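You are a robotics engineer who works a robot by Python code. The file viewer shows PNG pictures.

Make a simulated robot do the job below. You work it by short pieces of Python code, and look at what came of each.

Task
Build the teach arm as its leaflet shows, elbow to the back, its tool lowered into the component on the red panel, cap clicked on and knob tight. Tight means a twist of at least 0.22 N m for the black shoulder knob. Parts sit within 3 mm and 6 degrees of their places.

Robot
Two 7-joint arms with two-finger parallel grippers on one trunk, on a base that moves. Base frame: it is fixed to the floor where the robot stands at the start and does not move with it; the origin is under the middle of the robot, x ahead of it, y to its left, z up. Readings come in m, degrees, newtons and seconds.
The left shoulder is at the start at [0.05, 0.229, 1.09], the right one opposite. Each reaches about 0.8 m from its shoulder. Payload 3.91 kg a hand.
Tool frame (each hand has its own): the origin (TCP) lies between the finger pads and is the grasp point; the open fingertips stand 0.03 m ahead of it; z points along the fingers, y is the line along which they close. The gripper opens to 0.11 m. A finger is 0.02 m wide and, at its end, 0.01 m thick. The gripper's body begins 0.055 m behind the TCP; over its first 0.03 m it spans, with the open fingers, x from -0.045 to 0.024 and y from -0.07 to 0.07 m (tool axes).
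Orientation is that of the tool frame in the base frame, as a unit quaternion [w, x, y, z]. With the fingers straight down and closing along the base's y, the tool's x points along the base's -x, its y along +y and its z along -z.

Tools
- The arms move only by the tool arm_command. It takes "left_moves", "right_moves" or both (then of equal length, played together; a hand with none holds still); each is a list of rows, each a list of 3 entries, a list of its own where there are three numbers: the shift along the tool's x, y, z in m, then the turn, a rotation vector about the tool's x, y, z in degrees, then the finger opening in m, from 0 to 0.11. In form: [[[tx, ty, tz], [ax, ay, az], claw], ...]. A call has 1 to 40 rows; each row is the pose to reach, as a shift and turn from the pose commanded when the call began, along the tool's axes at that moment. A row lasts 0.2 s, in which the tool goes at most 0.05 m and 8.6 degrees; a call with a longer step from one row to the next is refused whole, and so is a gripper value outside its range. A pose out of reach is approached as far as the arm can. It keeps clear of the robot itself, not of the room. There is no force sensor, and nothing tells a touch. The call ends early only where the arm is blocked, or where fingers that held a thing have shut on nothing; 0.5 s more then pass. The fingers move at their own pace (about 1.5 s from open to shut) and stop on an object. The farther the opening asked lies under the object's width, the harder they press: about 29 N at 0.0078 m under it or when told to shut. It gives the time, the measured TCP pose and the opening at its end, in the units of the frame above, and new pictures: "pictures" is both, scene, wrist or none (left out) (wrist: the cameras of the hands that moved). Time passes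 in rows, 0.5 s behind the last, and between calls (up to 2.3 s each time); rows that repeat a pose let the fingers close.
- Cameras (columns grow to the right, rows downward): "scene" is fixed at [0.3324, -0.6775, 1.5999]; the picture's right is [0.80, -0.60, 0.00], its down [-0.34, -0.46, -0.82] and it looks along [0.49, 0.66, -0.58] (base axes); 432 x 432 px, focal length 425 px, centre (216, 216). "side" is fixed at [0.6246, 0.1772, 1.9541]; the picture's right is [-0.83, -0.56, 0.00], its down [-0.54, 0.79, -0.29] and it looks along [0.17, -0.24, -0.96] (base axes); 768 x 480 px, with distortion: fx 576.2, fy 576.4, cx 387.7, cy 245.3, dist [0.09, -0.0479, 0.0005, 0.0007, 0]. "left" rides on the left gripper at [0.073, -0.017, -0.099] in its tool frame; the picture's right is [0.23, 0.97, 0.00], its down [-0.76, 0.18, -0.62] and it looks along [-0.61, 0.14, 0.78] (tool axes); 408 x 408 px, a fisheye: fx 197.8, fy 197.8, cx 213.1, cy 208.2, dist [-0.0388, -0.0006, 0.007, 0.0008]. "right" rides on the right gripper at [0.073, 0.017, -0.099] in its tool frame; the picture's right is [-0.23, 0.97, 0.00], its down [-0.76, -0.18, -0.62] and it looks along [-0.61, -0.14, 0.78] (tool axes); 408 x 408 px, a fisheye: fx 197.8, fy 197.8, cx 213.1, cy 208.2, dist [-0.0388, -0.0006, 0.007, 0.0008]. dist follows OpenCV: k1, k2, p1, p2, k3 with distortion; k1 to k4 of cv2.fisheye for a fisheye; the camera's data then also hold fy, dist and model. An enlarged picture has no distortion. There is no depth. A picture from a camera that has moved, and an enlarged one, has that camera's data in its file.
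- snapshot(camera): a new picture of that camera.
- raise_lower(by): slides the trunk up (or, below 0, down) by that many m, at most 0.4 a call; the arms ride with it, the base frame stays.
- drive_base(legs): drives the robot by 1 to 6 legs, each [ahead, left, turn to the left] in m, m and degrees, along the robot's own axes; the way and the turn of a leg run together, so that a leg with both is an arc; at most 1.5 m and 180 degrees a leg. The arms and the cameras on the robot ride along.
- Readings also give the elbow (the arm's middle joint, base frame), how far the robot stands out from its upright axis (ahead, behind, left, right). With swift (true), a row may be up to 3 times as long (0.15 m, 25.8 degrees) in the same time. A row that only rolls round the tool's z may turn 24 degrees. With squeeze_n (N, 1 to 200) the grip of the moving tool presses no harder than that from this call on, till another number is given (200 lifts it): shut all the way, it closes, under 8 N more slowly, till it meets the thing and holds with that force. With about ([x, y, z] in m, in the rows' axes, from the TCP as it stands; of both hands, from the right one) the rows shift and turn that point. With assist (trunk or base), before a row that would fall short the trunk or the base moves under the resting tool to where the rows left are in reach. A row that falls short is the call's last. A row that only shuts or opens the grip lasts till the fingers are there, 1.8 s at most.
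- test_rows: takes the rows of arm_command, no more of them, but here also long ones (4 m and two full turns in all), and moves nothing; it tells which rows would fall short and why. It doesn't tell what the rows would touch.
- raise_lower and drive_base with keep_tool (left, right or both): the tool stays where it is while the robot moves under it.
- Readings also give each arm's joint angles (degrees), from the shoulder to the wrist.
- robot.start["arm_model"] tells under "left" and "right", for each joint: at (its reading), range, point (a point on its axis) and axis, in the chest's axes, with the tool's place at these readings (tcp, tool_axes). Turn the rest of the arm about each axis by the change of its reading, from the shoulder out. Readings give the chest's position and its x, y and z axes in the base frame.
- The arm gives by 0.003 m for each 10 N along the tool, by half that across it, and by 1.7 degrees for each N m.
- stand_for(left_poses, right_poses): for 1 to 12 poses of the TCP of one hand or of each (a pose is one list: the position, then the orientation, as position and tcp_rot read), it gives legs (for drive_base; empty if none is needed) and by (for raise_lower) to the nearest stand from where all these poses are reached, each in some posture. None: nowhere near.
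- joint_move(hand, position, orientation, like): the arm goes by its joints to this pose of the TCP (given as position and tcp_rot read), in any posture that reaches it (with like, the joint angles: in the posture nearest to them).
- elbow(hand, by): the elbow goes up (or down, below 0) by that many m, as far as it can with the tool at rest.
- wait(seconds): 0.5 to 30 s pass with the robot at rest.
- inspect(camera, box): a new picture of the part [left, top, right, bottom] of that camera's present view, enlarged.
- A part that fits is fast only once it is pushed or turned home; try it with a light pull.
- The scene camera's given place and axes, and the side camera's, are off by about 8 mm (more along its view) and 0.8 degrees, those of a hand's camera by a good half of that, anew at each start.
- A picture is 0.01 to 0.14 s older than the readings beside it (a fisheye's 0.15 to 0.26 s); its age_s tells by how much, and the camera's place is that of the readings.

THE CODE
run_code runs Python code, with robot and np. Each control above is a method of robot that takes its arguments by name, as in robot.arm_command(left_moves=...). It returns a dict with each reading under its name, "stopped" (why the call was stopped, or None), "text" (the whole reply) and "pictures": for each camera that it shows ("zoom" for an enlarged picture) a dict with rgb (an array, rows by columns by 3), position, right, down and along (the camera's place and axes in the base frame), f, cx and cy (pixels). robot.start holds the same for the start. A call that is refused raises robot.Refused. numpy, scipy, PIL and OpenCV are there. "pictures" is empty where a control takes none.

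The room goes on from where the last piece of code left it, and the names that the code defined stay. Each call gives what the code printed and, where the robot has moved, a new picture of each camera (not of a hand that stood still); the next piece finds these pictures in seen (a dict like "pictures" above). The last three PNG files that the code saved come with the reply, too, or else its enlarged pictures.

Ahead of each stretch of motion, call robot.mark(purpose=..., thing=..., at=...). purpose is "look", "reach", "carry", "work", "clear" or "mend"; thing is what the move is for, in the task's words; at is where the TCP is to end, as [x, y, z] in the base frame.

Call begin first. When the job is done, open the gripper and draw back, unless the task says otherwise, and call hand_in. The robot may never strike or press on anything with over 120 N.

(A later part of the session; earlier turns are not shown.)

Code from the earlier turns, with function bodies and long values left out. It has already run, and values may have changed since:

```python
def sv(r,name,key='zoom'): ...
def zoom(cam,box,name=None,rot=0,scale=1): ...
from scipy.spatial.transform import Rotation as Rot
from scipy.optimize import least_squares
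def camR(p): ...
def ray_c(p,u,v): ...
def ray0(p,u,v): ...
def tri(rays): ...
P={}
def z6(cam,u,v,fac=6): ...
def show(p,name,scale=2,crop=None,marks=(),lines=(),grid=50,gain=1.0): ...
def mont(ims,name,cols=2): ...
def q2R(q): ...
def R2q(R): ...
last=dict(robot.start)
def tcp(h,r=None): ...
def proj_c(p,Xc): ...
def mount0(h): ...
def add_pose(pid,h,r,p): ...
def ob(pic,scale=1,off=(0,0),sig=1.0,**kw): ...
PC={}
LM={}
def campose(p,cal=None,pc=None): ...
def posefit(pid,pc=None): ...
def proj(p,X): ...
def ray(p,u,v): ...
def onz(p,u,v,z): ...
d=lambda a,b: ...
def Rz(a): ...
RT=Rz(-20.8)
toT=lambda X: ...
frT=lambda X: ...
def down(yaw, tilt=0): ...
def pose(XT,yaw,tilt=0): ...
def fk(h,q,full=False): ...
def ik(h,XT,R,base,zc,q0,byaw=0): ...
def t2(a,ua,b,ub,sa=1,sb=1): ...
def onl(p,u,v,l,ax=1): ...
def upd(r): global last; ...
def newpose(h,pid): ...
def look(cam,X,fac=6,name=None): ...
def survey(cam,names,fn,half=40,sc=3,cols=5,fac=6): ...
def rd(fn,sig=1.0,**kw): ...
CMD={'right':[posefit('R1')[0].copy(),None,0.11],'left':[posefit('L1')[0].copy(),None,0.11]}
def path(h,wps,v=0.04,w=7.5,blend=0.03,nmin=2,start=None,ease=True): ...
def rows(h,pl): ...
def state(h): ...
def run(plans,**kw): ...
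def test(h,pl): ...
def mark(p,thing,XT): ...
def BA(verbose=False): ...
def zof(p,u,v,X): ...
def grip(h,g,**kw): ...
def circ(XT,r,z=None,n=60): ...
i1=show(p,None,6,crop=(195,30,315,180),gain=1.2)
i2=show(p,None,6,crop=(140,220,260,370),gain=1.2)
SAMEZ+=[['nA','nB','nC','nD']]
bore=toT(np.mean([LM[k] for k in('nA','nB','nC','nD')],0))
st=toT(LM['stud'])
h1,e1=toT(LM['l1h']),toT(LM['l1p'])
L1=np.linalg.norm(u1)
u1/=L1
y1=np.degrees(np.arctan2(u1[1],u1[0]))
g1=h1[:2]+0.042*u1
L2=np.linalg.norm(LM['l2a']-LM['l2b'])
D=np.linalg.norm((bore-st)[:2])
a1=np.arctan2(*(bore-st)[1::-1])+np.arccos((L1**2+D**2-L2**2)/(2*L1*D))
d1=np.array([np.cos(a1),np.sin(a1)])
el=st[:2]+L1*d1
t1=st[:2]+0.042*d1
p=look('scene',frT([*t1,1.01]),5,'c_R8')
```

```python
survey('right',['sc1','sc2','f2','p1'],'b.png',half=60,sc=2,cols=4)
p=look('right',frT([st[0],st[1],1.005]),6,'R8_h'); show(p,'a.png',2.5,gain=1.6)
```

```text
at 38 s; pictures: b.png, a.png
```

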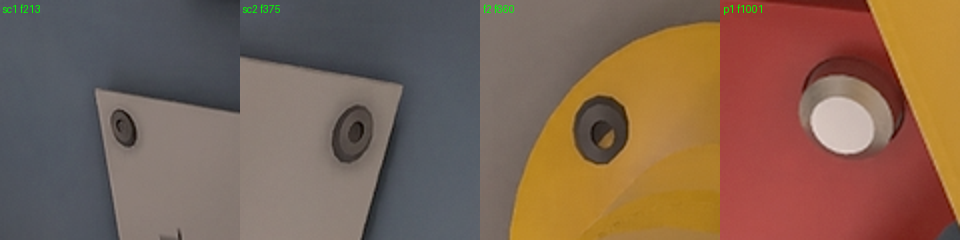

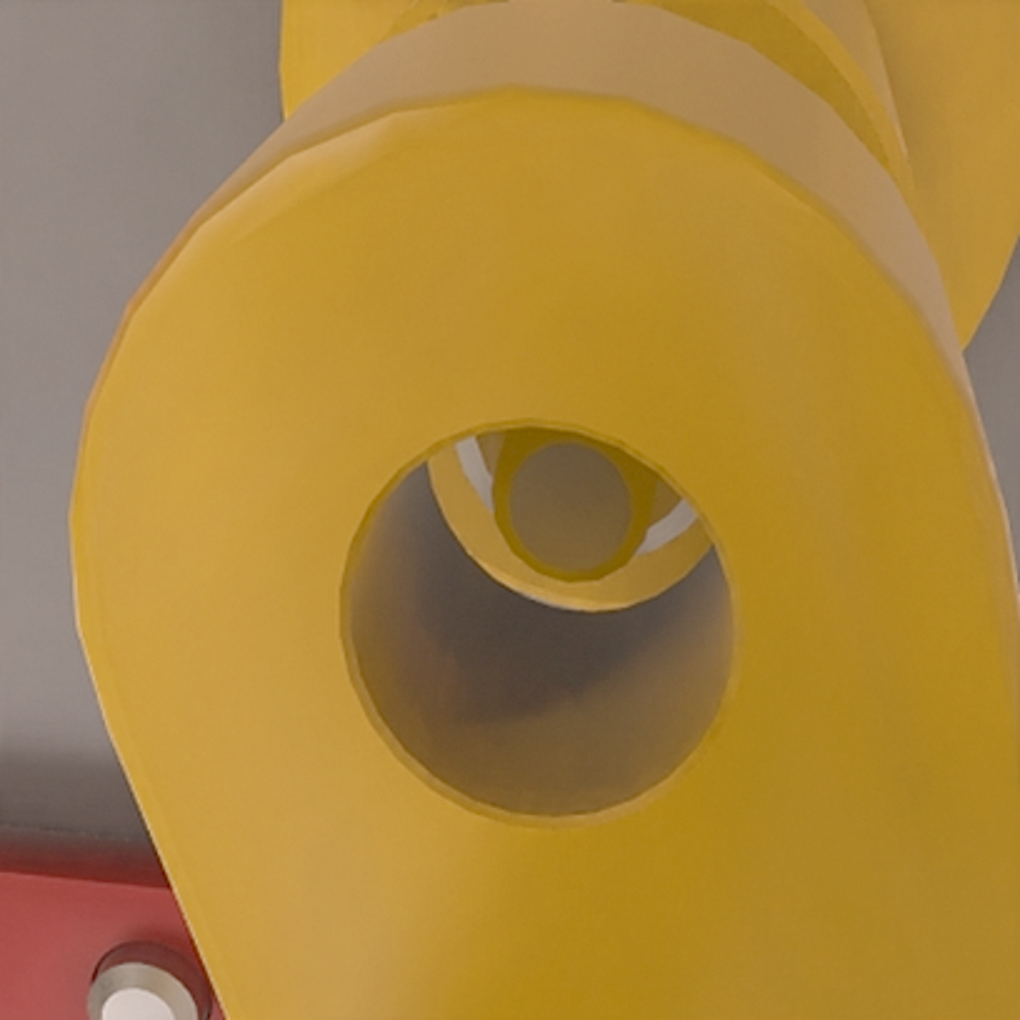

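```python
rd('b.png',sig=1.2,sc1=(121,128),sc2=(357,131),f2=(602,134),p1=(843,126))
ob('R8_h',2.5,stud=(570,505),vh=(541,623)); ob('s_R8',1.5,vh=(446.5,515.5))
BA(); st=toT(LM['stud']); print(st,toT(LM['vh']),toT(posefit('R8')[0]))
zt=posefit('R8')[0][2]-0.886+0.879
print(toT(onz(P['R8_h'],541/2.5,623/2.5,zt)),toT(onz(P['s_R8'],446.5/1.5,515.5/1.5,zt)))
def fitc(p,pts,z,s=1,r=None):
    X=np.array([toT(onz(p,u/s,v/s,z))[:2] for u,v in pts])
    so=least_squares(lambda x:np.linalg.norm(X-x[:2],axis=1)-(x[2] if r is None else r),[*X.mean(0),0.01],x_scale=.001); return so.x,np.abs(so.fun).max()
print(fitc(P['R8_h'],[(341,620),(741,630),(530,420),(552,826),(400,470),(690,762)],zt,2.5))
print(fitc(P['R8_h'],[(429,470),(455,535),(520,592),(590,611),(660,594),(710,550)],zt-0.028,2.5))
print('elbow end',fitc(P['s_R8'],[(842,3),(873,30),(887,70),(881,110)],zt,1.5,0.0198),el)
```

```text
rms 0.54 bad [('s_sock', 'p2', [-0.1, 2.4]), ('s_R8', 'vh', [-1.0, 2.3]), ('c_pins', 'p2', [0.1, 2.1]), ('R4_c4', 'c4', [0.3, 3.6]), ('R7_l1', 'p2', [1.5, 0.2])] finger res [-0.7 -0.4  0.7  0.5 -0.1  0.6 -0.4  1.6  1.2 -0.3  1.   0.9 -0.1 -1.2 -0.8  0.2]
scene [5.2 2.9 1. ] [-0.82  0.26 -0.87] sd [1.3 1.2 1.5]
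side [-2.  -3.6  7.3] [ 0.49 -0.23  0.26] sd [2.  1.8 1.3]
left [ 4.9 -4.1  0.9] [-0.01 -0.08  0.16] sd [0.4 0.4 0.5]
right [-1.9 -0.2  3.5] [ 0.03  0.2  -0.03] sd [0.3 0.3 0.4]
sd p1 [0.3029 0.3189 0.5788]
[0.8221 0.2211 0.9914] [0.8222 0.2212 1.01  ] [0.836  0.1823 1.0179]
[0.8222 0.2216 1.0109] [0.8223 0.2207 1.0109]
(array([0.8223, 0.2211, 0.0085]), np.float64(9.686965810821492e-05))
(array([0.8223, 0.2215, 0.0082]), np.float64(4.559582680864656e-05))
elbow end (array([0.8596, 0.1124, 0.01  ]), np.float64(0.00017902350067295486)) [0.8598 0.113 ]
at 38 s; pictures: none, as the robot has not moved
```

```python
c=toT(CMD['right'][0])
mark('carry','upper link',c+[0,0,-0.039])
run({'right':path('right',[(c+[0,-0.0002,-0.039],None,None)],v=0.006)})
newpose('right','R9')
p=look('right',frT([st[0],st[1],0.975]),3,'R9_h'); show(p,'a.png',2,gain=1.3)
p=look('side',frT([*t1,0.975]),6,'s_R9'); show(p,'b.png',1.5)
```

```text
right t 39.9 cmd [0.8357 0.1814 0.979 ] read-cmd mm [1.1 1.3 2.8] rot [ 0.05  0.1  -0.2 ] grip 0.0397 q [94.3, 13.3, -105.3, 89.0, -85.3, 75.8, -34.0] elbow [ 0.74 -0.09  1.24] chest z 1.2262
at 40 s; pictures: scene, right, side, a.png, b.png
```

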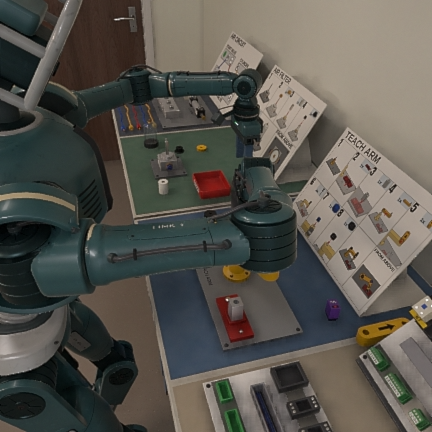

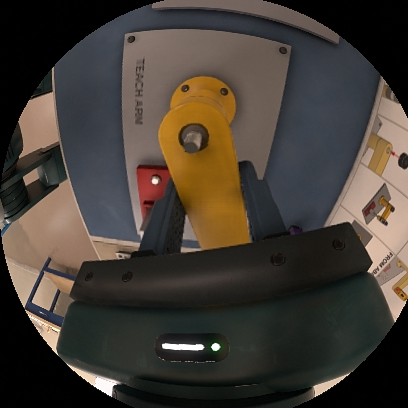

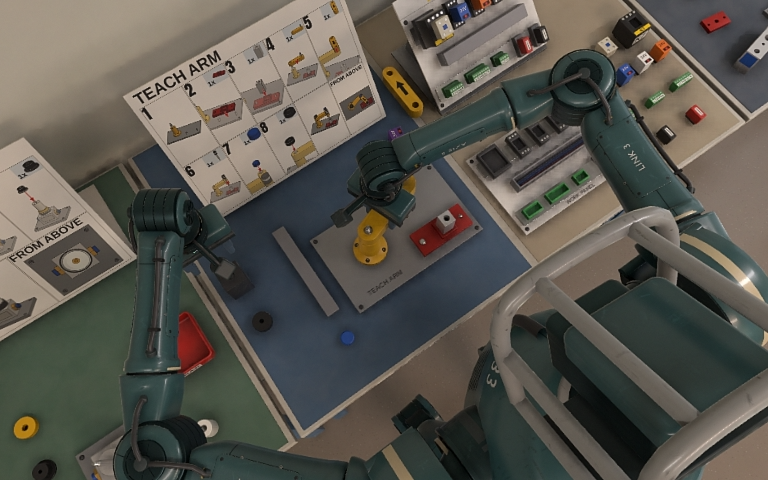

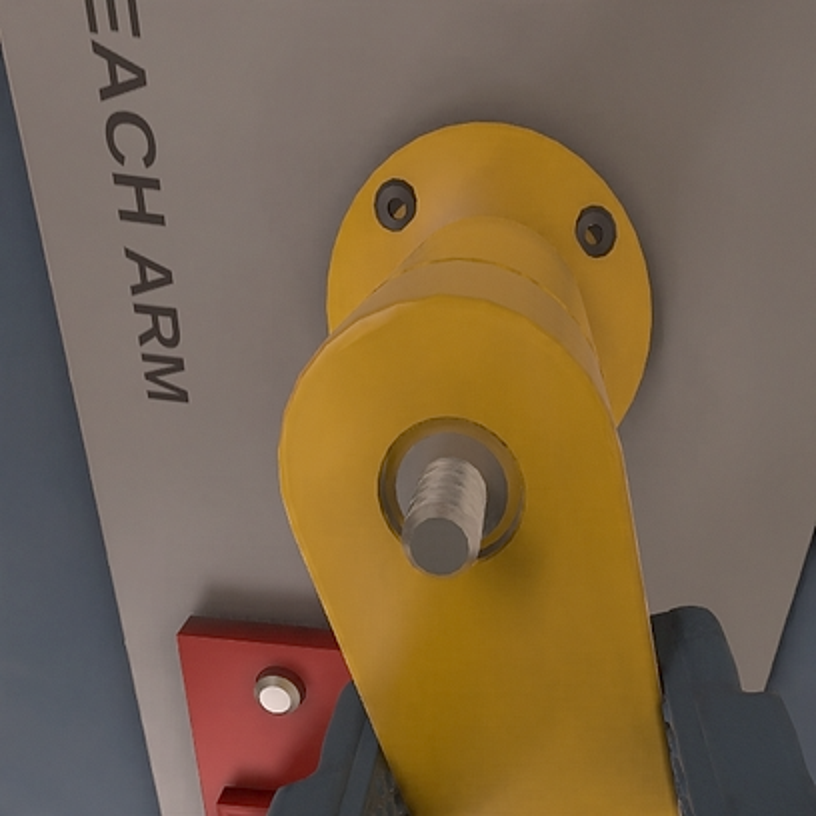

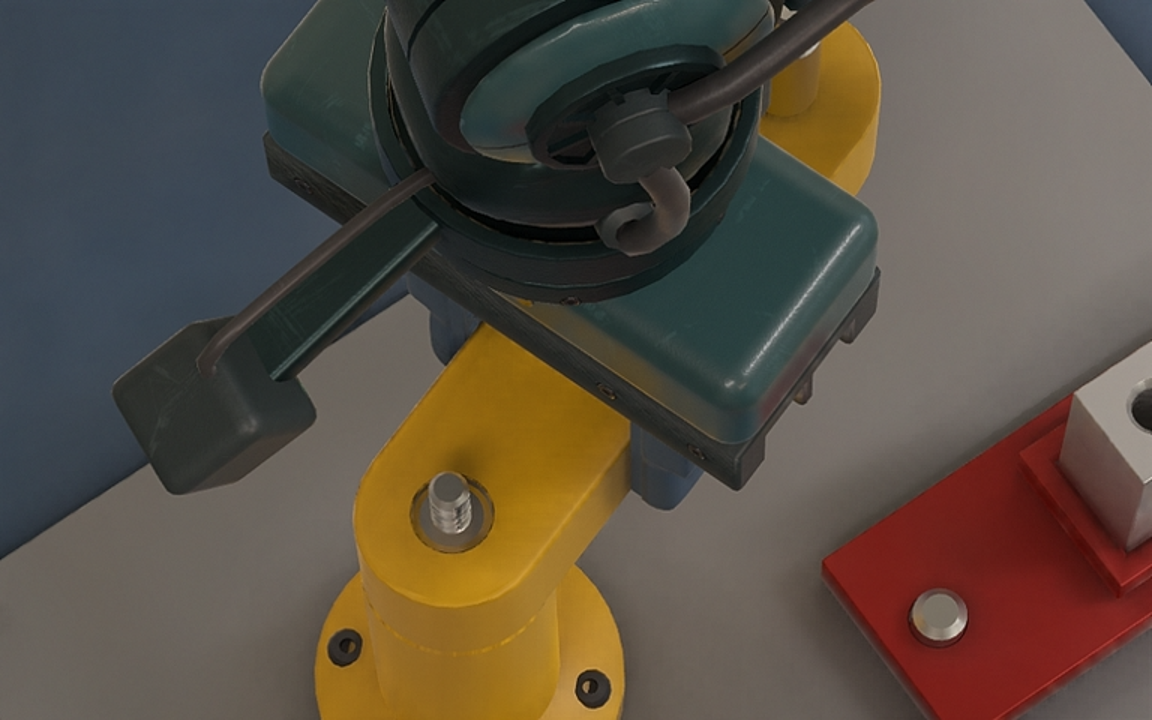

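```python
p=P['s_l2']; z2=LM['l2a'][2]
print('sides',[toT(onz(p,u,v,z2))[1].round(4) for u,v in [(340,28),(495,215),(425,262),(270,72)]],'panel base',toT(onz(p,616,303,0.850)),toT(onz(p,615,295,0.856)))
ea,eb=toT(LM['l2a']),toT(LM['l2b']); u2=(eb-ea)[:2]; u2/=np.linalg.norm(u2); y2=np.degrees(np.arctan2(u2[1],u2[0])); print(ea,eb,y2)
TH=20; Rg=down(y2-180,-TH); zg=RT.T@Rg[:,2]; print(zg,RT.T@Rg[:,0])
g2=np.array([*(ea[:2]+0.018*u2),0.888]); c=toT(CMD['right'][0])
w_in=[(c+[0,0,0.085],None,None),([0.91,0.07,1.075],down(-130,-10),None),(g2-0.15*zg,Rg,0.044),(g2-0.05*zg,None,None)]
a2=np.arctan2(*(bore[:2]-el)[::-1]); d2=np.array([np.cos(a2),np.sin(a2)]); yp=np.degrees(a2)+180; print(yp)
w_out=[(g2-0.16*zg,None,None),([0.93,-0.01,1.08],down(-120,-TH),None),([0.88,0.04,1.085],down(-50,-TH),None),([*(el+0.018*d2),1.08],down(yp,-TH),None),([*(el+0.018*d2),1.013],None,None)]
pl=path('right',w_in+[(g2,None,None)]+w_out); print(len(pl)); test('right',pl)
q=np.array(last['right_joint angles'])
for X,R,g in pl[::4]+[pl[-1]]:
    q,e,E=ik('right',toT(X),R,(0.3826,0.1833),1.226,q,0.7); print(toT(X).round(3),q.round(0),round(e,1),E.round(2))
```

```text
sides [np.float64(-0.0518), np.float64(-0.0523), np.float64(-0.021), np.float64(-0.0205)] panel base [ 0.985  -0.0776  0.85  ] [ 0.9853 -0.0768  0.856 ]
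[ 1.0266 -0.0365  0.8771] [ 1.1217 -0.0362  0.8771] 0.19972217826193386
[ 0.342   0.0012 -0.9397] [0.9397 0.0033 0.342 ]
23.19882119129005
55
every row is in reach
[0.836 0.181 0.999] [  94.   14. -102.   90.  -86.   79.  -34.] 0.0 [ 0.74 -0.1   1.24]
[0.858 0.149 1.067] [ 103.   21. -101.   90.  -78.   80.  -23.] 0.0 [ 0.73 -0.13  1.29]
[0.895 0.093 1.073] [101.  30. -99.  90. -81.  78.  -3.] 0.0 [ 0.71 -0.18  1.28]
[0.939 0.033 1.059] [ 96.  36. -96.  87. -90.  76.  19.] 0.0 [ 0.7  -0.21  1.25]
[ 0.988 -0.029  1.03 ] [  90.   39.  -94.   81. -102.   72.   42.] 0.0 [ 0.69 -0.22  1.23]
[ 1.039 -0.036  0.905] [  76.   27.  -93.   56. -107.   59.   35.] 0.0 [ 0.71 -0.17  1.16]
[ 0.993 -0.036  1.027] [  89.   39.  -93.   80. -104.   72.   44.] 0.0 [ 0.69 -0.22  1.22]
[ 0.961 -0.024  1.058] [ 91.  45. -90.  87. -94.  72.  15.] 0.0 [ 0.67 -0.25  1.23]
[ 0.932 -0.01   1.078] [ 94.  47. -90.  89. -82.  74. -16.] 0.0 [ 0.66 -0.25  1.24]
[0.91  0.01  1.082] [ 97.  44. -93.  86. -71.  78. -47.] 0.0 [ 0.67 -0.24  1.25]
[0.888 0.032 1.084] [ 101.   38. -100.   82.  -62.   83.  -76.] 0.0 [ 0.69 -0.22  1.27]
[0.871 0.057 1.084] [ 105.   30. -107.   79.  -56.   88. -103.] 0.0 [ 0.71 -0.18  1.29]
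[0.856 0.084 1.082] [ 107.   22. -111.   77.  -55.   92. -128.] 0.0 [ 0.72 -0.14  1.31]
[0.843 0.106 1.053] [ 103.   16. -110.   78.  -62.   94. -146.] 0.0 [ 0.73 -0.11  1.29]
[0.843 0.106 1.013] [  98.   16. -109.   77.  -67.   92. -145.] 0.0 [ 0.74 -0.11  1.26]
at 40 s; pictures: scene, side
```

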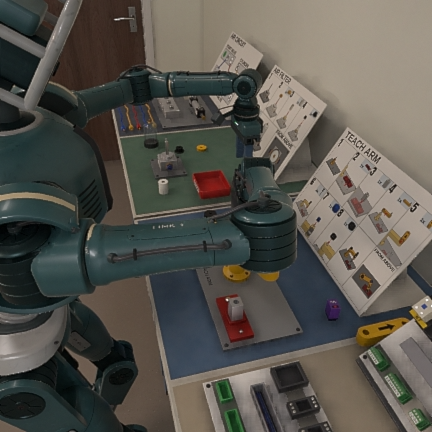

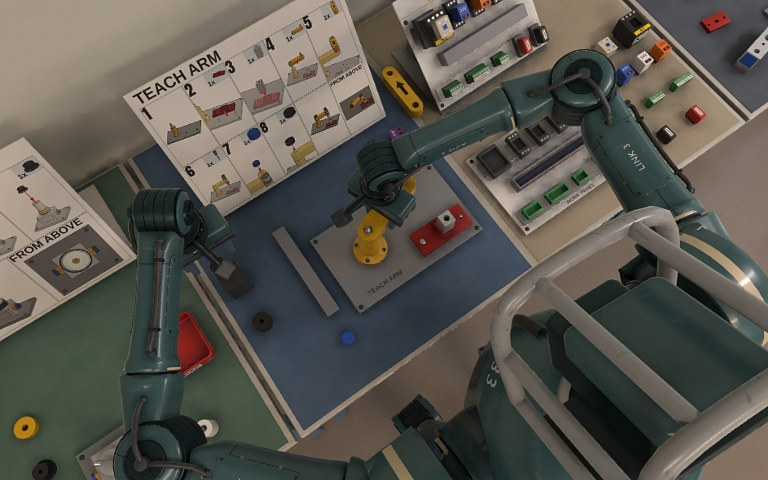

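```python
Rr=CMD['right'][1]
mark('clear','upper link',c+[0,0,0.09])
run({'right':[(frT(c+[0,0,0.002]),Rr,0.0),(frT(c+[0,0,0.0025]),Rr,0.058),(frT(c+[0,0,0.0025]),Rr,0.058)]})
assert last['right_gripper_width']>0.05
mark('reach','forearm',g2)
run({'right':path('right',[(c+[0,0,0.095],None,None),([0.91,0.07,1.08],down(-130,-10),None),(g2-0.15*zg,Rg,0.046),(g2-0.05*zg,None,None)],v=[0.028,0.04,0.04,0.022],blend=0.022)})
newpose('right','R10')
p=look('right',frT([1.07,-0.036,0.877]),2,'R10_l2'); show(p,'a.png',2.5,marks=proj(p,[LM[k] for k in('l2a','l2b','atip','nsc','pdot','at1','at2')]))
p=look('side',frT([*t1,0.98]),6,'s_R10'); show(p,'b.png',1.5,marks=proj(p,[frT([*el,1.0118])]))
p=look('scene',frT([1.03,-0.036,0.95]),3,'c_R10'); show(p,'c.png',2)
```

```text
right t 40.8 cmd [0.8357 0.1814 0.9815] read-cmd mm [ 0.  -1.3 -1.2] rot [-0.06  0.15 -0.04] grip 0.0575 q [94.3, 13.6, -105.3, 89.3, -85.4, 75.8, -33.9] elbow [ 0.74 -0.1   1.24] chest z 1.226
right t 46.3 cmd [ 1.0275 -0.0365  0.935 ] read-cmd mm [ 2.1  1.  -1.3] rot [ 0.03 -0.13  0.02] grip 0.0476 q [88.7, 29.4, -111.2, 64.0, -94.7, 53.8, 40.2] elbow [ 0.72 -0.18  1.21] chest z 1.2262
at 46 s; pictures: scene, right, side, a.png, b.png, c.png
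```

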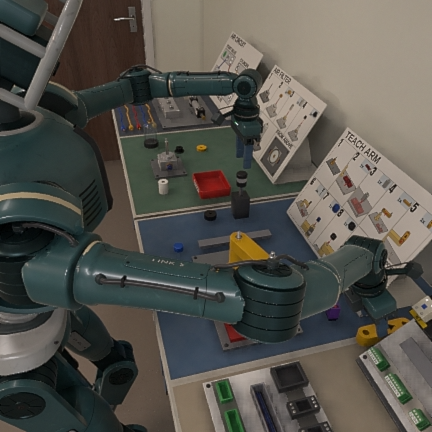

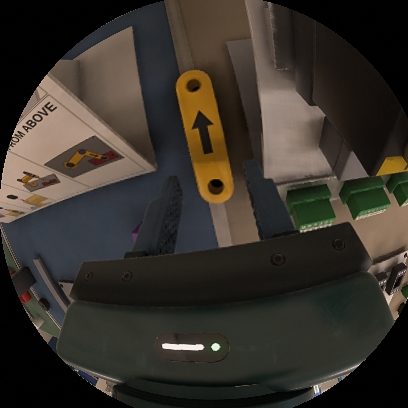

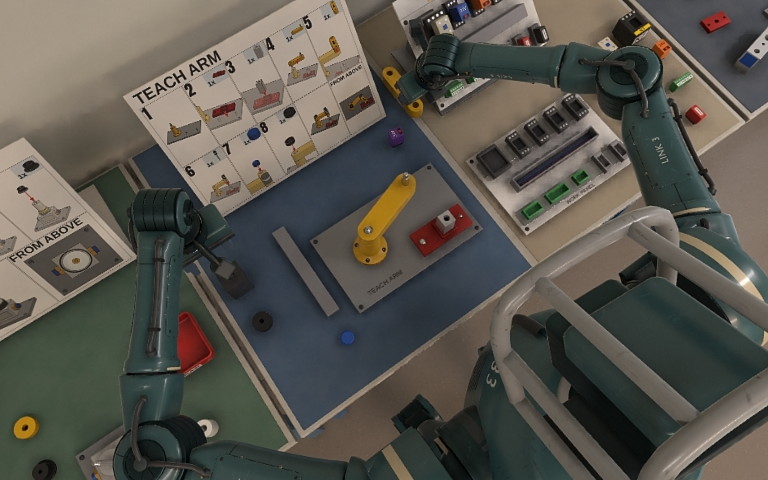

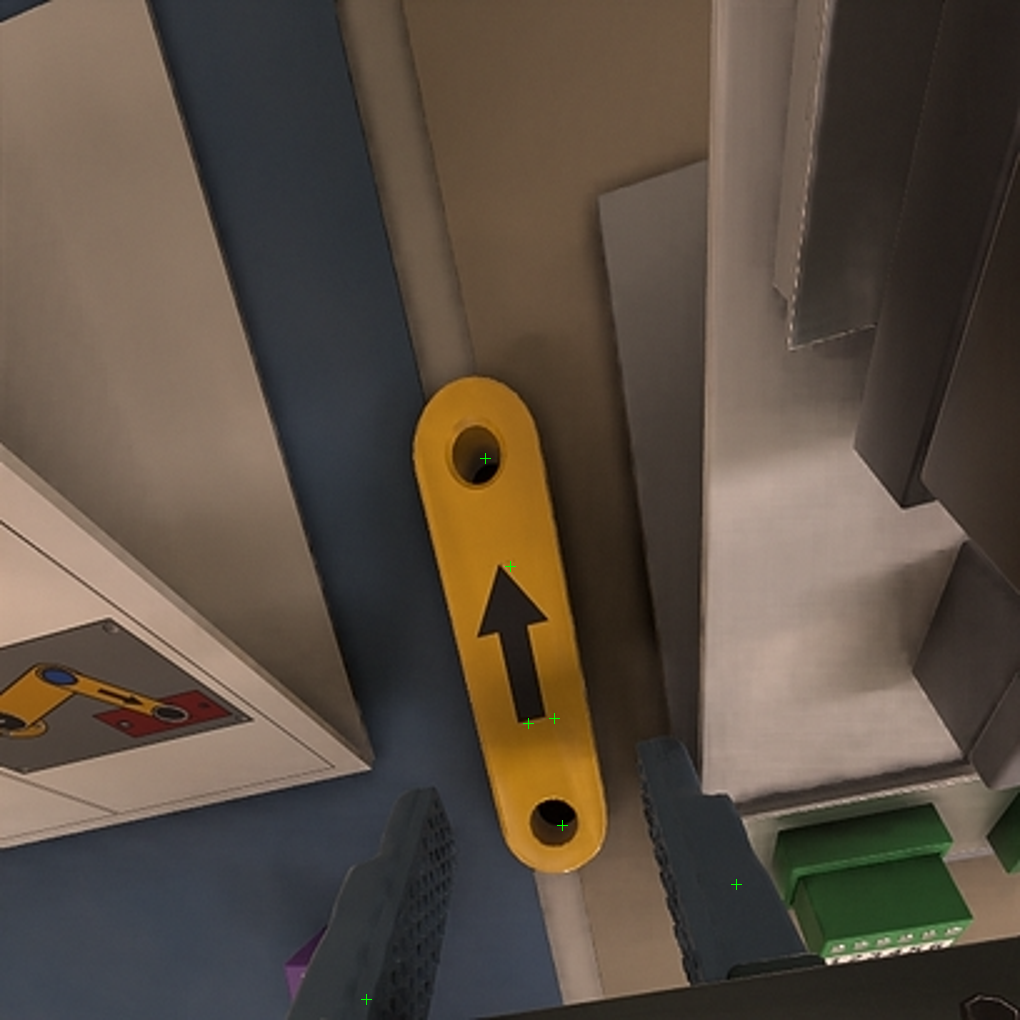

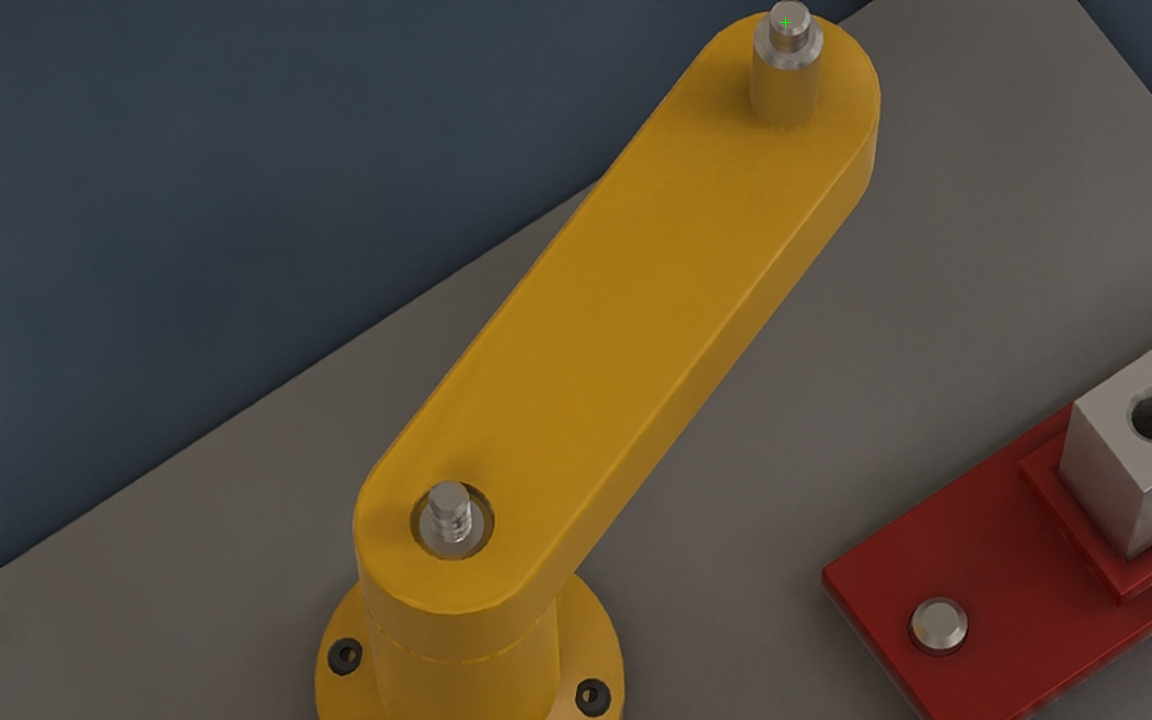

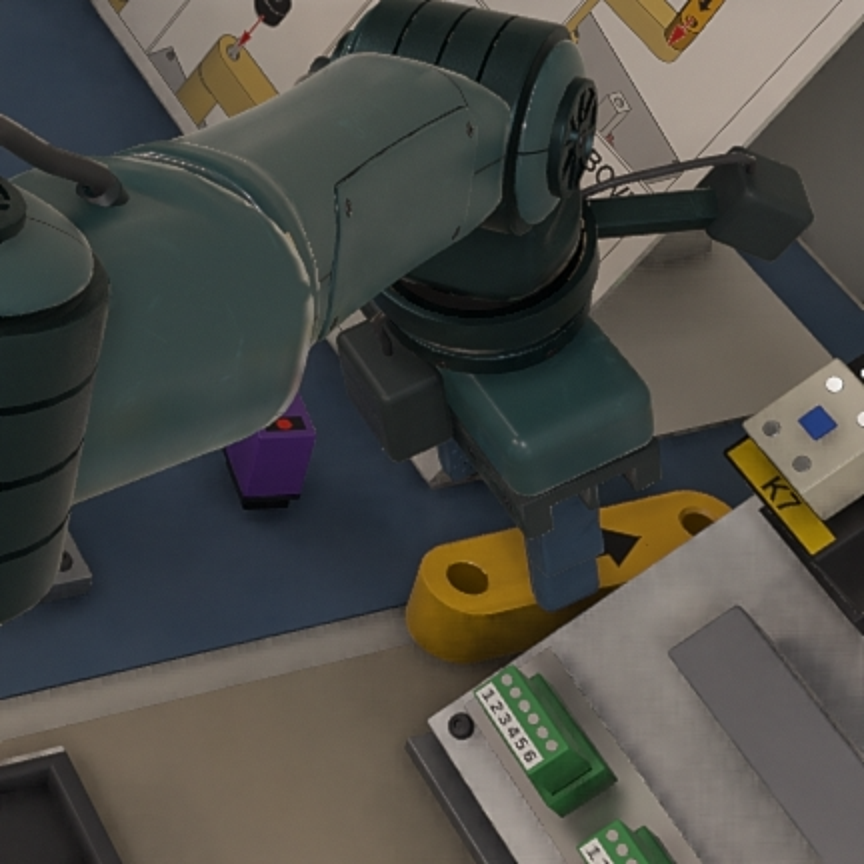

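```python
ob('R10_l2',2.5,sig=0.6,l2b=(476,456),l2a=(554,822),atip=(501,564),at1=(520,723),at2=(545,717))
BA(); ea,eb=toT(LM['l2a']),toT(LM['l2b']); print(ea,eb,PC['R10']); e=posefit('R10')[0]-CMD['right'][0]; print('pose-cmd',toT(e)*1000)
p=P['R10_l2']; print([toT(onz(p,u/2.5,v/2.5,0.876))[1].round(4) for u,v in [(414,465),(500,830),(540,435),(606,825)]],toT(onz(p,599/2.5,198/2.5,0.856)))
E=frT([*el,1.011])
p=look('side',E,6,'s_el'); i1=show(p,None,4,crop=(324,180,444,330),marks=proj(p,[E]))
p=look('scene',E,6,'c_el'); i2=show(p,None,4,crop=(156,156,276,306),marks=proj(p,[E]))
newpose('left','L6'); p=look('left',E,6,'L6_el'); i3=show(p,None,1.2,marks=proj(p,[E])); mont([i1,i2,i3],'a.png',3)
```

```text
rms 0.54 bad [('s_sock', 'p2', [-0.1, 2.5]), ('s_R8', 'vh', [-1.0, 2.4]), ('c_red', 'rA', [-1.8, -0.8]), ('c_pins', 'p2', [0.1, 2.1]), ('R4_c4', 'c4', [0.3, 3.4]), ('R7_l1', 'p2', [1.5, 0.1])] finger res [-1.  -0.5  0.4  0.4 -0.6  0.8 -0.8  1.7  1.1 -0.4  0.9  0.7 -0.2 -1.1 -1.   0.3]
scene [6.2 3.  0.8] [-0.82  0.22 -0.92] sd [1.3 1.2 1.5]
side [-2.3 -3.8  7. ] [ 0.49 -0.27  0.19] sd [2.  1.8 1.3]
left [ 4.9 -4.2  0.9] [-0.01 -0.04  0.12] sd [0.4 0.4 0.5]
right [-1.7 -0.1  3.5] [-0.    0.25 -0.06] sd [0.3 0.3 0.4]
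sd p1 [0.2913 0.2971 0.5686]
[ 1.0271 -0.0358  0.8773] [ 1.122  -0.0354  0.8773] [-0.0011 -0.001  -0.     -0.0001  0.0001 -0.0001]
pose-cmd [ 1.3979 -0.2189 -1.2138]
[np.float64(-0.0193), np.float64(-0.0189), np.float64(-0.0518), np.float64(-0.0506)] [ 1.1744 -0.0761  0.856 ]
at 46 s; pictures: a.png
```

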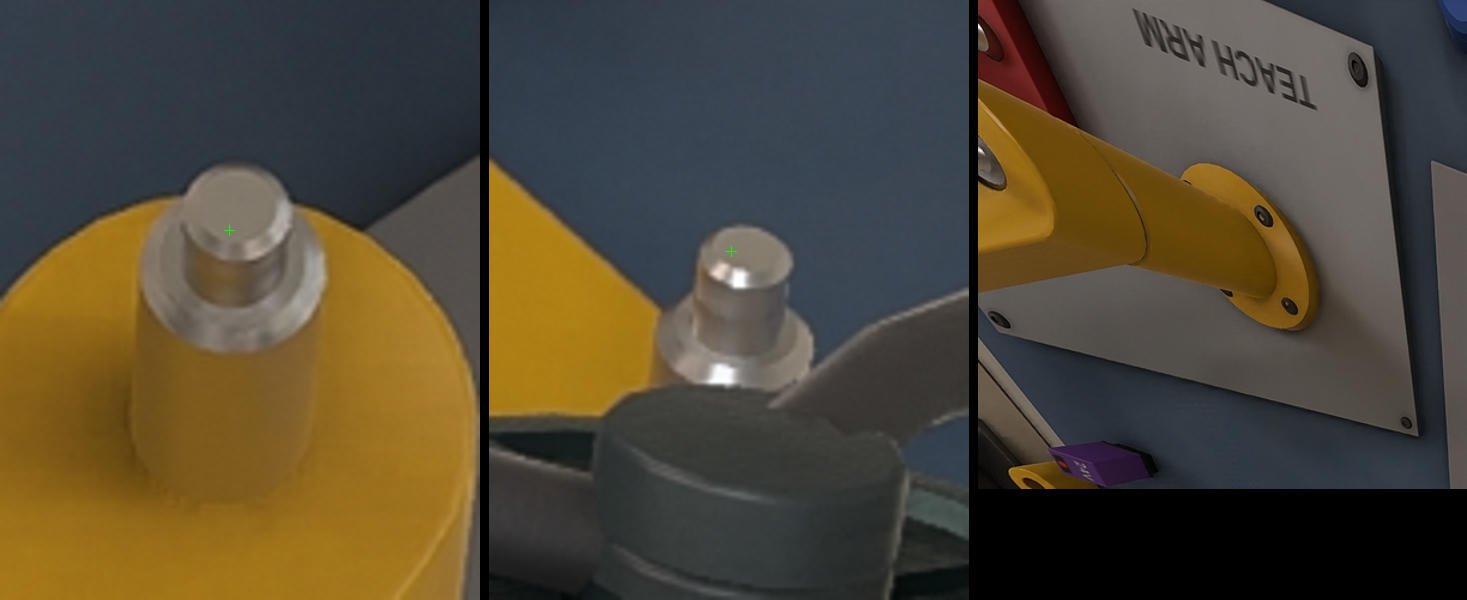

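```python
EP,err=t2('s_el',(324+237/4,180+203/4),'c_el',(156+258/4,156+247/4)); st=toT(LM['stud']); bore=toT(np.mean([LM[k] for k in('nA','nB','nC','nD')],0))
print(EP,err,'L1',np.linalg.norm((EP-st)[:2]),'to bore',np.linalg.norm((EP-bore)[:2]),bore)
CMD['right'][0]=CMD['right'][0]+e
u2=(eb-ea)[:2]; u2/=np.linalg.norm(u2); g2=np.array([*(ea[:2]+0.018*u2),0.888])
mark('reach','forearm',g2)
run({'right':path('right',[(g2+[0,0.0003,0],None,0.043)],v=0.012)})
grip('right',0.0)
assert 0.029<last['right_gripper_width']<0.036
a2=np.arctan2(*(bore-EP)[1::-1]); d2=np.array([np.cos(a2),np.sin(a2)]); yp=np.degrees(a2)+180; t2p=EP[:2]+0.018*d2
mark('carry','forearm',[*t2p,1.012])
run({'right':path('right',[(g2-0.05*zg,None,None),(g2-0.16*zg,None,None),([0.93,-0.01,1.08],down(-120,-TH),None),([0.88,0.04,1.085],down(-50,-TH),None),([*t2p,1.08],down(yp,-TH),None),([*t2p,1.056],None,None)],v=[0.018,0.035,0.04,0.04,0.04,0.012],w=8,blend=0.025)})
newpose('right','R11')
p=look('right',frT([*(EP[:2]+0.04*d2),1.04]),1.8,'R11_l2'); show(p,'a.png',2.5,marks=proj(p,[LM[k] for k in('p1','p2','sc3','nA','nB','nC','nD')]))
p=look('side',frT([*(EP[:2]+0.05*d2),1.02]),6,'s_R11'); show(p,'b.png',1.5)
p=look('scene',frT([*(EP[:2]+0.045*d2),1.02]),5,'c_R11'); show(p,'c.png',2)
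```

```text
[0.8607 0.1117 1.0124] 0.08 L1 0.11628590951742546 to bore 0.09504555744803979 [0.7727 0.0758 0.9215]
right t 47.7 cmd [ 1.0451 -0.0354  0.888 ] read-cmd mm [-2.   0.8  0.6] rot [ 0.01 -0.01  0.01] grip 0.0446 q [82.4, 24.1, -110.1, 52.8, -93.5, 50.2, 35.1] elbow [ 0.73 -0.15  1.18] chest z 1.2262
right t 48.5 cmd [ 1.0451 -0.0354  0.888 ] read-cmd mm [-2.   0.3  0.8] rot [ 0.03 -0.13  0.02] grip 0.0314 q [82.4, 24.2, -110.1, 52.9, -93.5, 50.1, 35.1] elbow [ 0.73 -0.15  1.18] chest z 1.2262
right t 55.8 cmd [0.844  0.1049 1.056 ] read-cmd mm [-1.5  0.8  1.7] rot [0.02 0.05 0.15] grip 0.0314 q [94.2, 18.3, -94.6, 78.3, -72.9, 103.3, -140.6] elbow [ 0.74 -0.12  1.25] chest z 1.2269
at 56 s; pictures: scene, right, side, a.png, b.png, c.png
```

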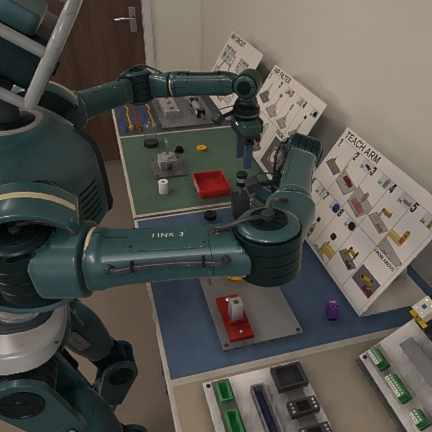

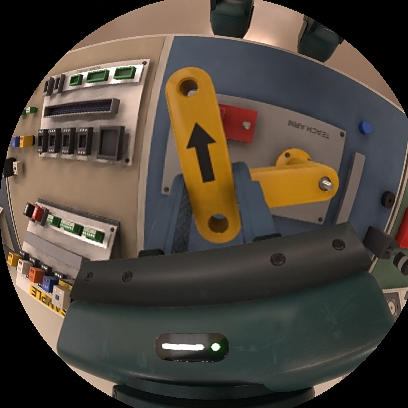

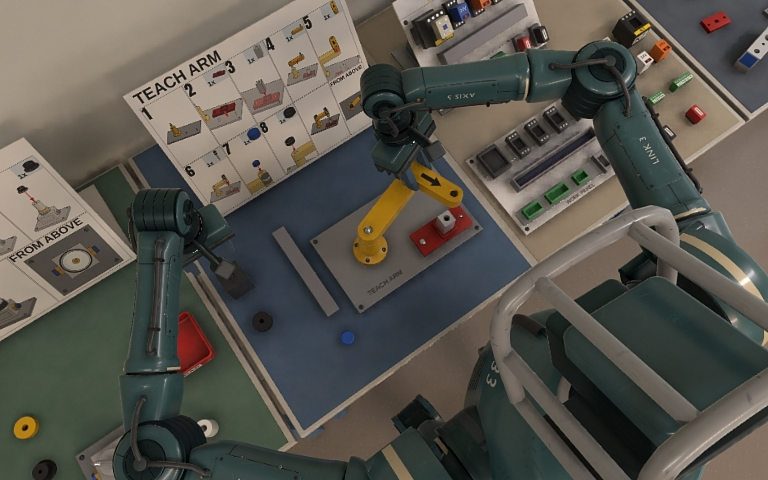

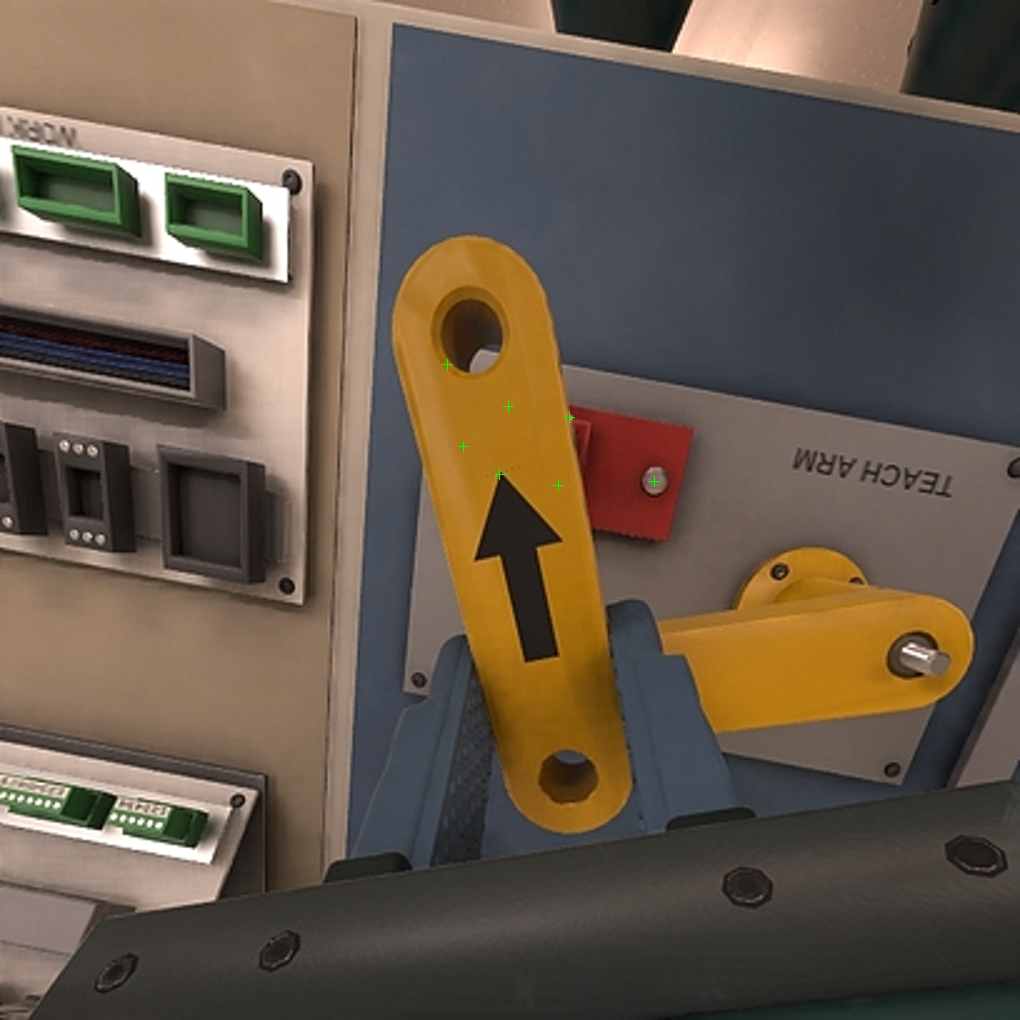

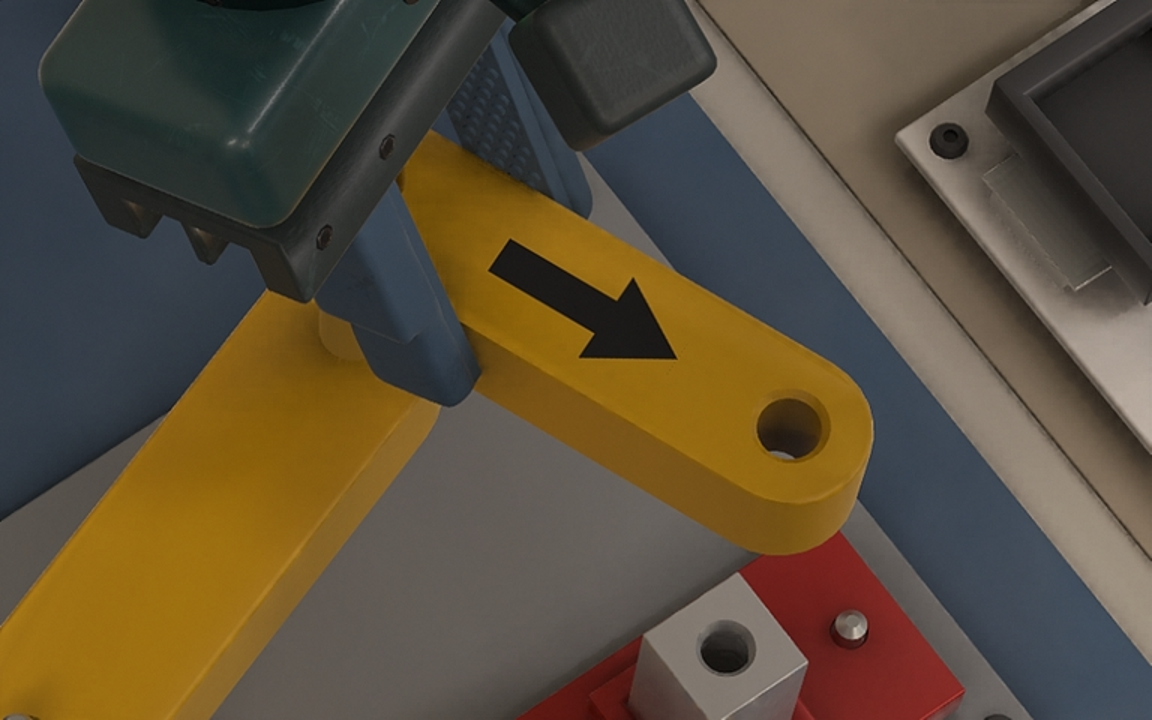

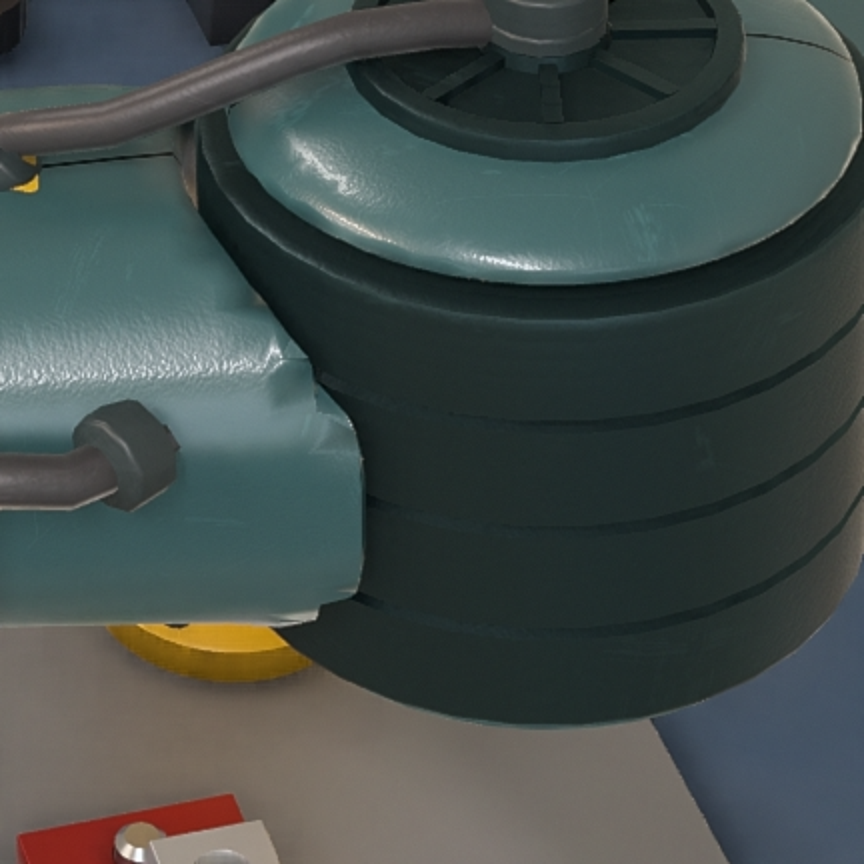

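```python
ob('R11_l2',2.5,sig=0.6,p1=(655,482),sc4=(417,681),sc2=(893.5,771),stud=(939,664),f3=(780.5,572))
survey('right',['sc1','p1','stud','sc4','sc2'],'b.png',half=60,sc=2,cols=5)
p=look('right',frT([*EP[:2],1.045]),6,'R11_a'); i1=show(p,None,1.5,gain=1.3)
p=look('right',frT([*bore[:2],1.045]),6,'R11_b'); i2=show(p,None,1.5,gain=1.3); mont([i1,i2],'a.png')
```

```text
at 56 s; pictures: b.png, a.png
```

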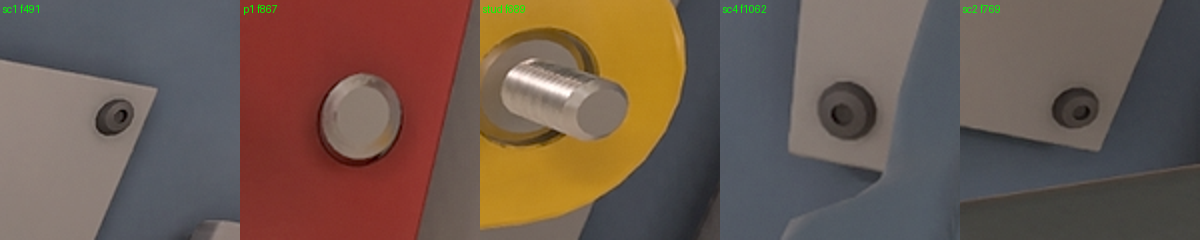

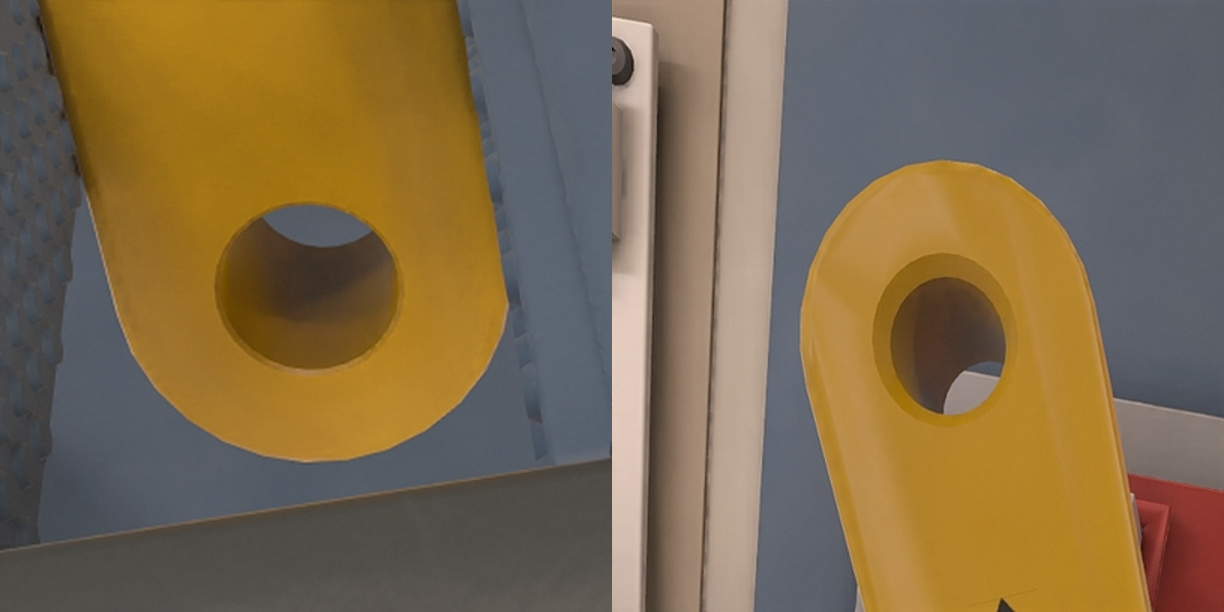

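```python
rd('b.png',sig=1.0,sc1=(120,116),p1=(362,112),stud=(603,114),sc4=(843,116),sc2=(1079,111))
ob('R11_l2',2.5,sig=0.6,ytip=(501,474),y1=(525,662),y2=(559,657),yw1=(474,560),yw2=(563,542)); ob('R11_b',1.5,(612,0),yb=(945.5,342))
ob('s_R11',1.5,ytip=(677,358),y1=(511,239),y2=(488,270),yw1=(633,277),yw2=(579,357),yb=(792,426))
BA()
for k in('ytip','y1','y2','yw1','yw2','yb'): print(k,toT(LM[k]))
z2=LM['l2a'][2]
MOD={k:toT(LM[k]) for k in('l2a','l2b','atip','at1','at2')}; MOD['w1']=toT(onz(P['R10_l2'],477/2.5,637/2.5,z2)); MOD['w2']=toT(onz(P['R10_l2'],548/2.5,621/2.5,z2))
MOD={k:v-toT(LM['l2a']) for k,v in MOD.items()}
def fitl2(obs,x0):
    def f(x):
        R=Rot.from_euler('ZYX',x[3:],degrees=True).as_matrix()
        return np.concatenate([(proj(P[pic],frT(x[:3]+R@MOD[k]))[0]-np.array(uv)/s)/sg for pic,s,sg,k,uv in obs]+[[x[5]/0.5]])
    so=least_squares(f,x0,x_scale=[.001]*3+[1]*3); x=so.x; R=Rot.from_euler('ZYX',x[3:],degrees=True).as_matrix()
    print('a',x[:3],'ypr',x[3:].round(2),'b',x[:3]+R@MOD['l2b'],'res',np.abs(so.fun).max().round(1)); return x,R
x,R2=fitl2([('R11_l2',2.5,.6,k,uv) for k,uv in dict(atip=(501,474),at1=(525,662),at2=(559,657),w1=(474,560),w2=(563,542)).items()]+[('R11_b',1.5,1,'l2b',(333.5,342)),('R11_a',1.5,1,'l2a',(310,289))]+[('s_R11',1.5,1,k,uv) for k,uv in dict(atip=(677,358),at1=(511,239),at2=(488,270),w1=(633,277),w2=(579,357),l2b=(792,426)).items()],[*EP[:2],1.045,np.degrees(a2),0,0])
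EP,err=t2('s_el',(324+237/4,180+203/4),'c_el',(156+258/4,156+247/4)); bore=toT(np.mean([LM[k] for k in('nA','nB','nC','nD')],0)); print('EP',EP,'bore',bore,np.degrees(np.arctan2(*(bore-EP)[1::-1])))
print('shoulder ring',toT(onz(P['s_el'],324+233/4,180+268/4,EP[2]-0.0105)),'base',toT(onz(P['s_el'],324+221/4,180+420/4,EP[2]-0.038)))
print('pose-cmd',toT(posefit('R11')[0]-CMD['right'][0])*1000)
```

```text
rms 0.53 bad [('s_sock', 'p2', [-0.1, 2.5]), ('s_R8', 'vh', [-1.0, 2.4]), ('c_red', 'rA', [-1.8, -0.9]), ('c_pins', 'p2', [0.1, 2.1]), ('R4_c4', 'c4', [0.2, 3.2]), ('R7_l1', 'p2', [1.4, 0.2])] finger res [-0.7 -0.5  0.7  0.3 -0.6  0.8 -0.8  1.6  1.1 -0.4  0.9  0.7 -0.3 -1.1 -1.   0.3]
scene [6.6 3.2 0.9] [-0.83  0.2  -0.93] sd [1.3 1.2 1.4]
side [-1.4 -2.9  6.6] [ 0.5  -0.2   0.16] sd [1.6 1.5 1.2]
left [ 4.9 -4.2  0.9] [-0.   -0.04  0.11] sd [0.4 0.4 0.5]
right [-1.5 -0.2  3.4] [-0.06  0.27 -0.04] sd [0.3 0.3 0.4]
sd p1 [0.2681 0.2692 0.5535]
ytip [0.7952 0.0854 1.0463]
y1 [0.8335 0.0967 1.0461]
y2 [0.8307 0.1042 1.0464]
yw1 [0.8133 0.0824 1.047 ]
yw2 [0.8061 0.1006 1.0463]
yb [0.7715 0.0758 1.046 ]
a [0.86   0.1119 1.0463] ypr [-158.24   -0.77    0.04] b [0.772  0.0763 1.0476] res 2.6
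EP [0.8607 0.1119 1.0125] bore [0.7727 0.0759 0.9216] -157.7849646774
shoulder ring [0.8604 0.1122 1.002 ] base [0.8602 0.1126 0.9745]
pose-cmd [-0.8565  0.1192  1.9564]
at 56 s; pictures: none, as the robot has not moved
```

```python
c=toT(CMD['right'][0])+[0.0006,0,0]
mark('carry','forearm',c+[0,0,-0.045])
run({'right':path('right',[(c+[0,0,-0.004],None,None),(c+[0,0,-0.045],None,None)],v=0.0055,blend=0.001)})
newpose('right','R12')
p=look('right',frT([*(EP[:2]+0.04*d2),1.0]),1.8,'R12_l2'); show(p,'a.png',2.5,marks=proj(p,[frT(EP),frT([*bore[:2],1.002]),LM['stud'],LM['p1']]))
p=look('side',frT([*(EP[:2]+0.05*d2),1.0]),6,'s_R12'); show(p,'b.png',1.5,marks=proj(p,[frT(EP),frT([*bore[:2],1.002])]))
```

```text
right t 58.2 cmd [0.8446 0.1049 1.011 ] read-cmd mm [-1.3  1.6  2.6] rot [ 0.16 -0.02  0.13] grip 0.0314 q [90.0, 18.0, -96.4, 77.6, -76.1, 99.4, -141.7] elbow [ 0.74 -0.12  1.22] chest z 1.2269
at 58 s; pictures: scene, right, side, a.png, b.png
```

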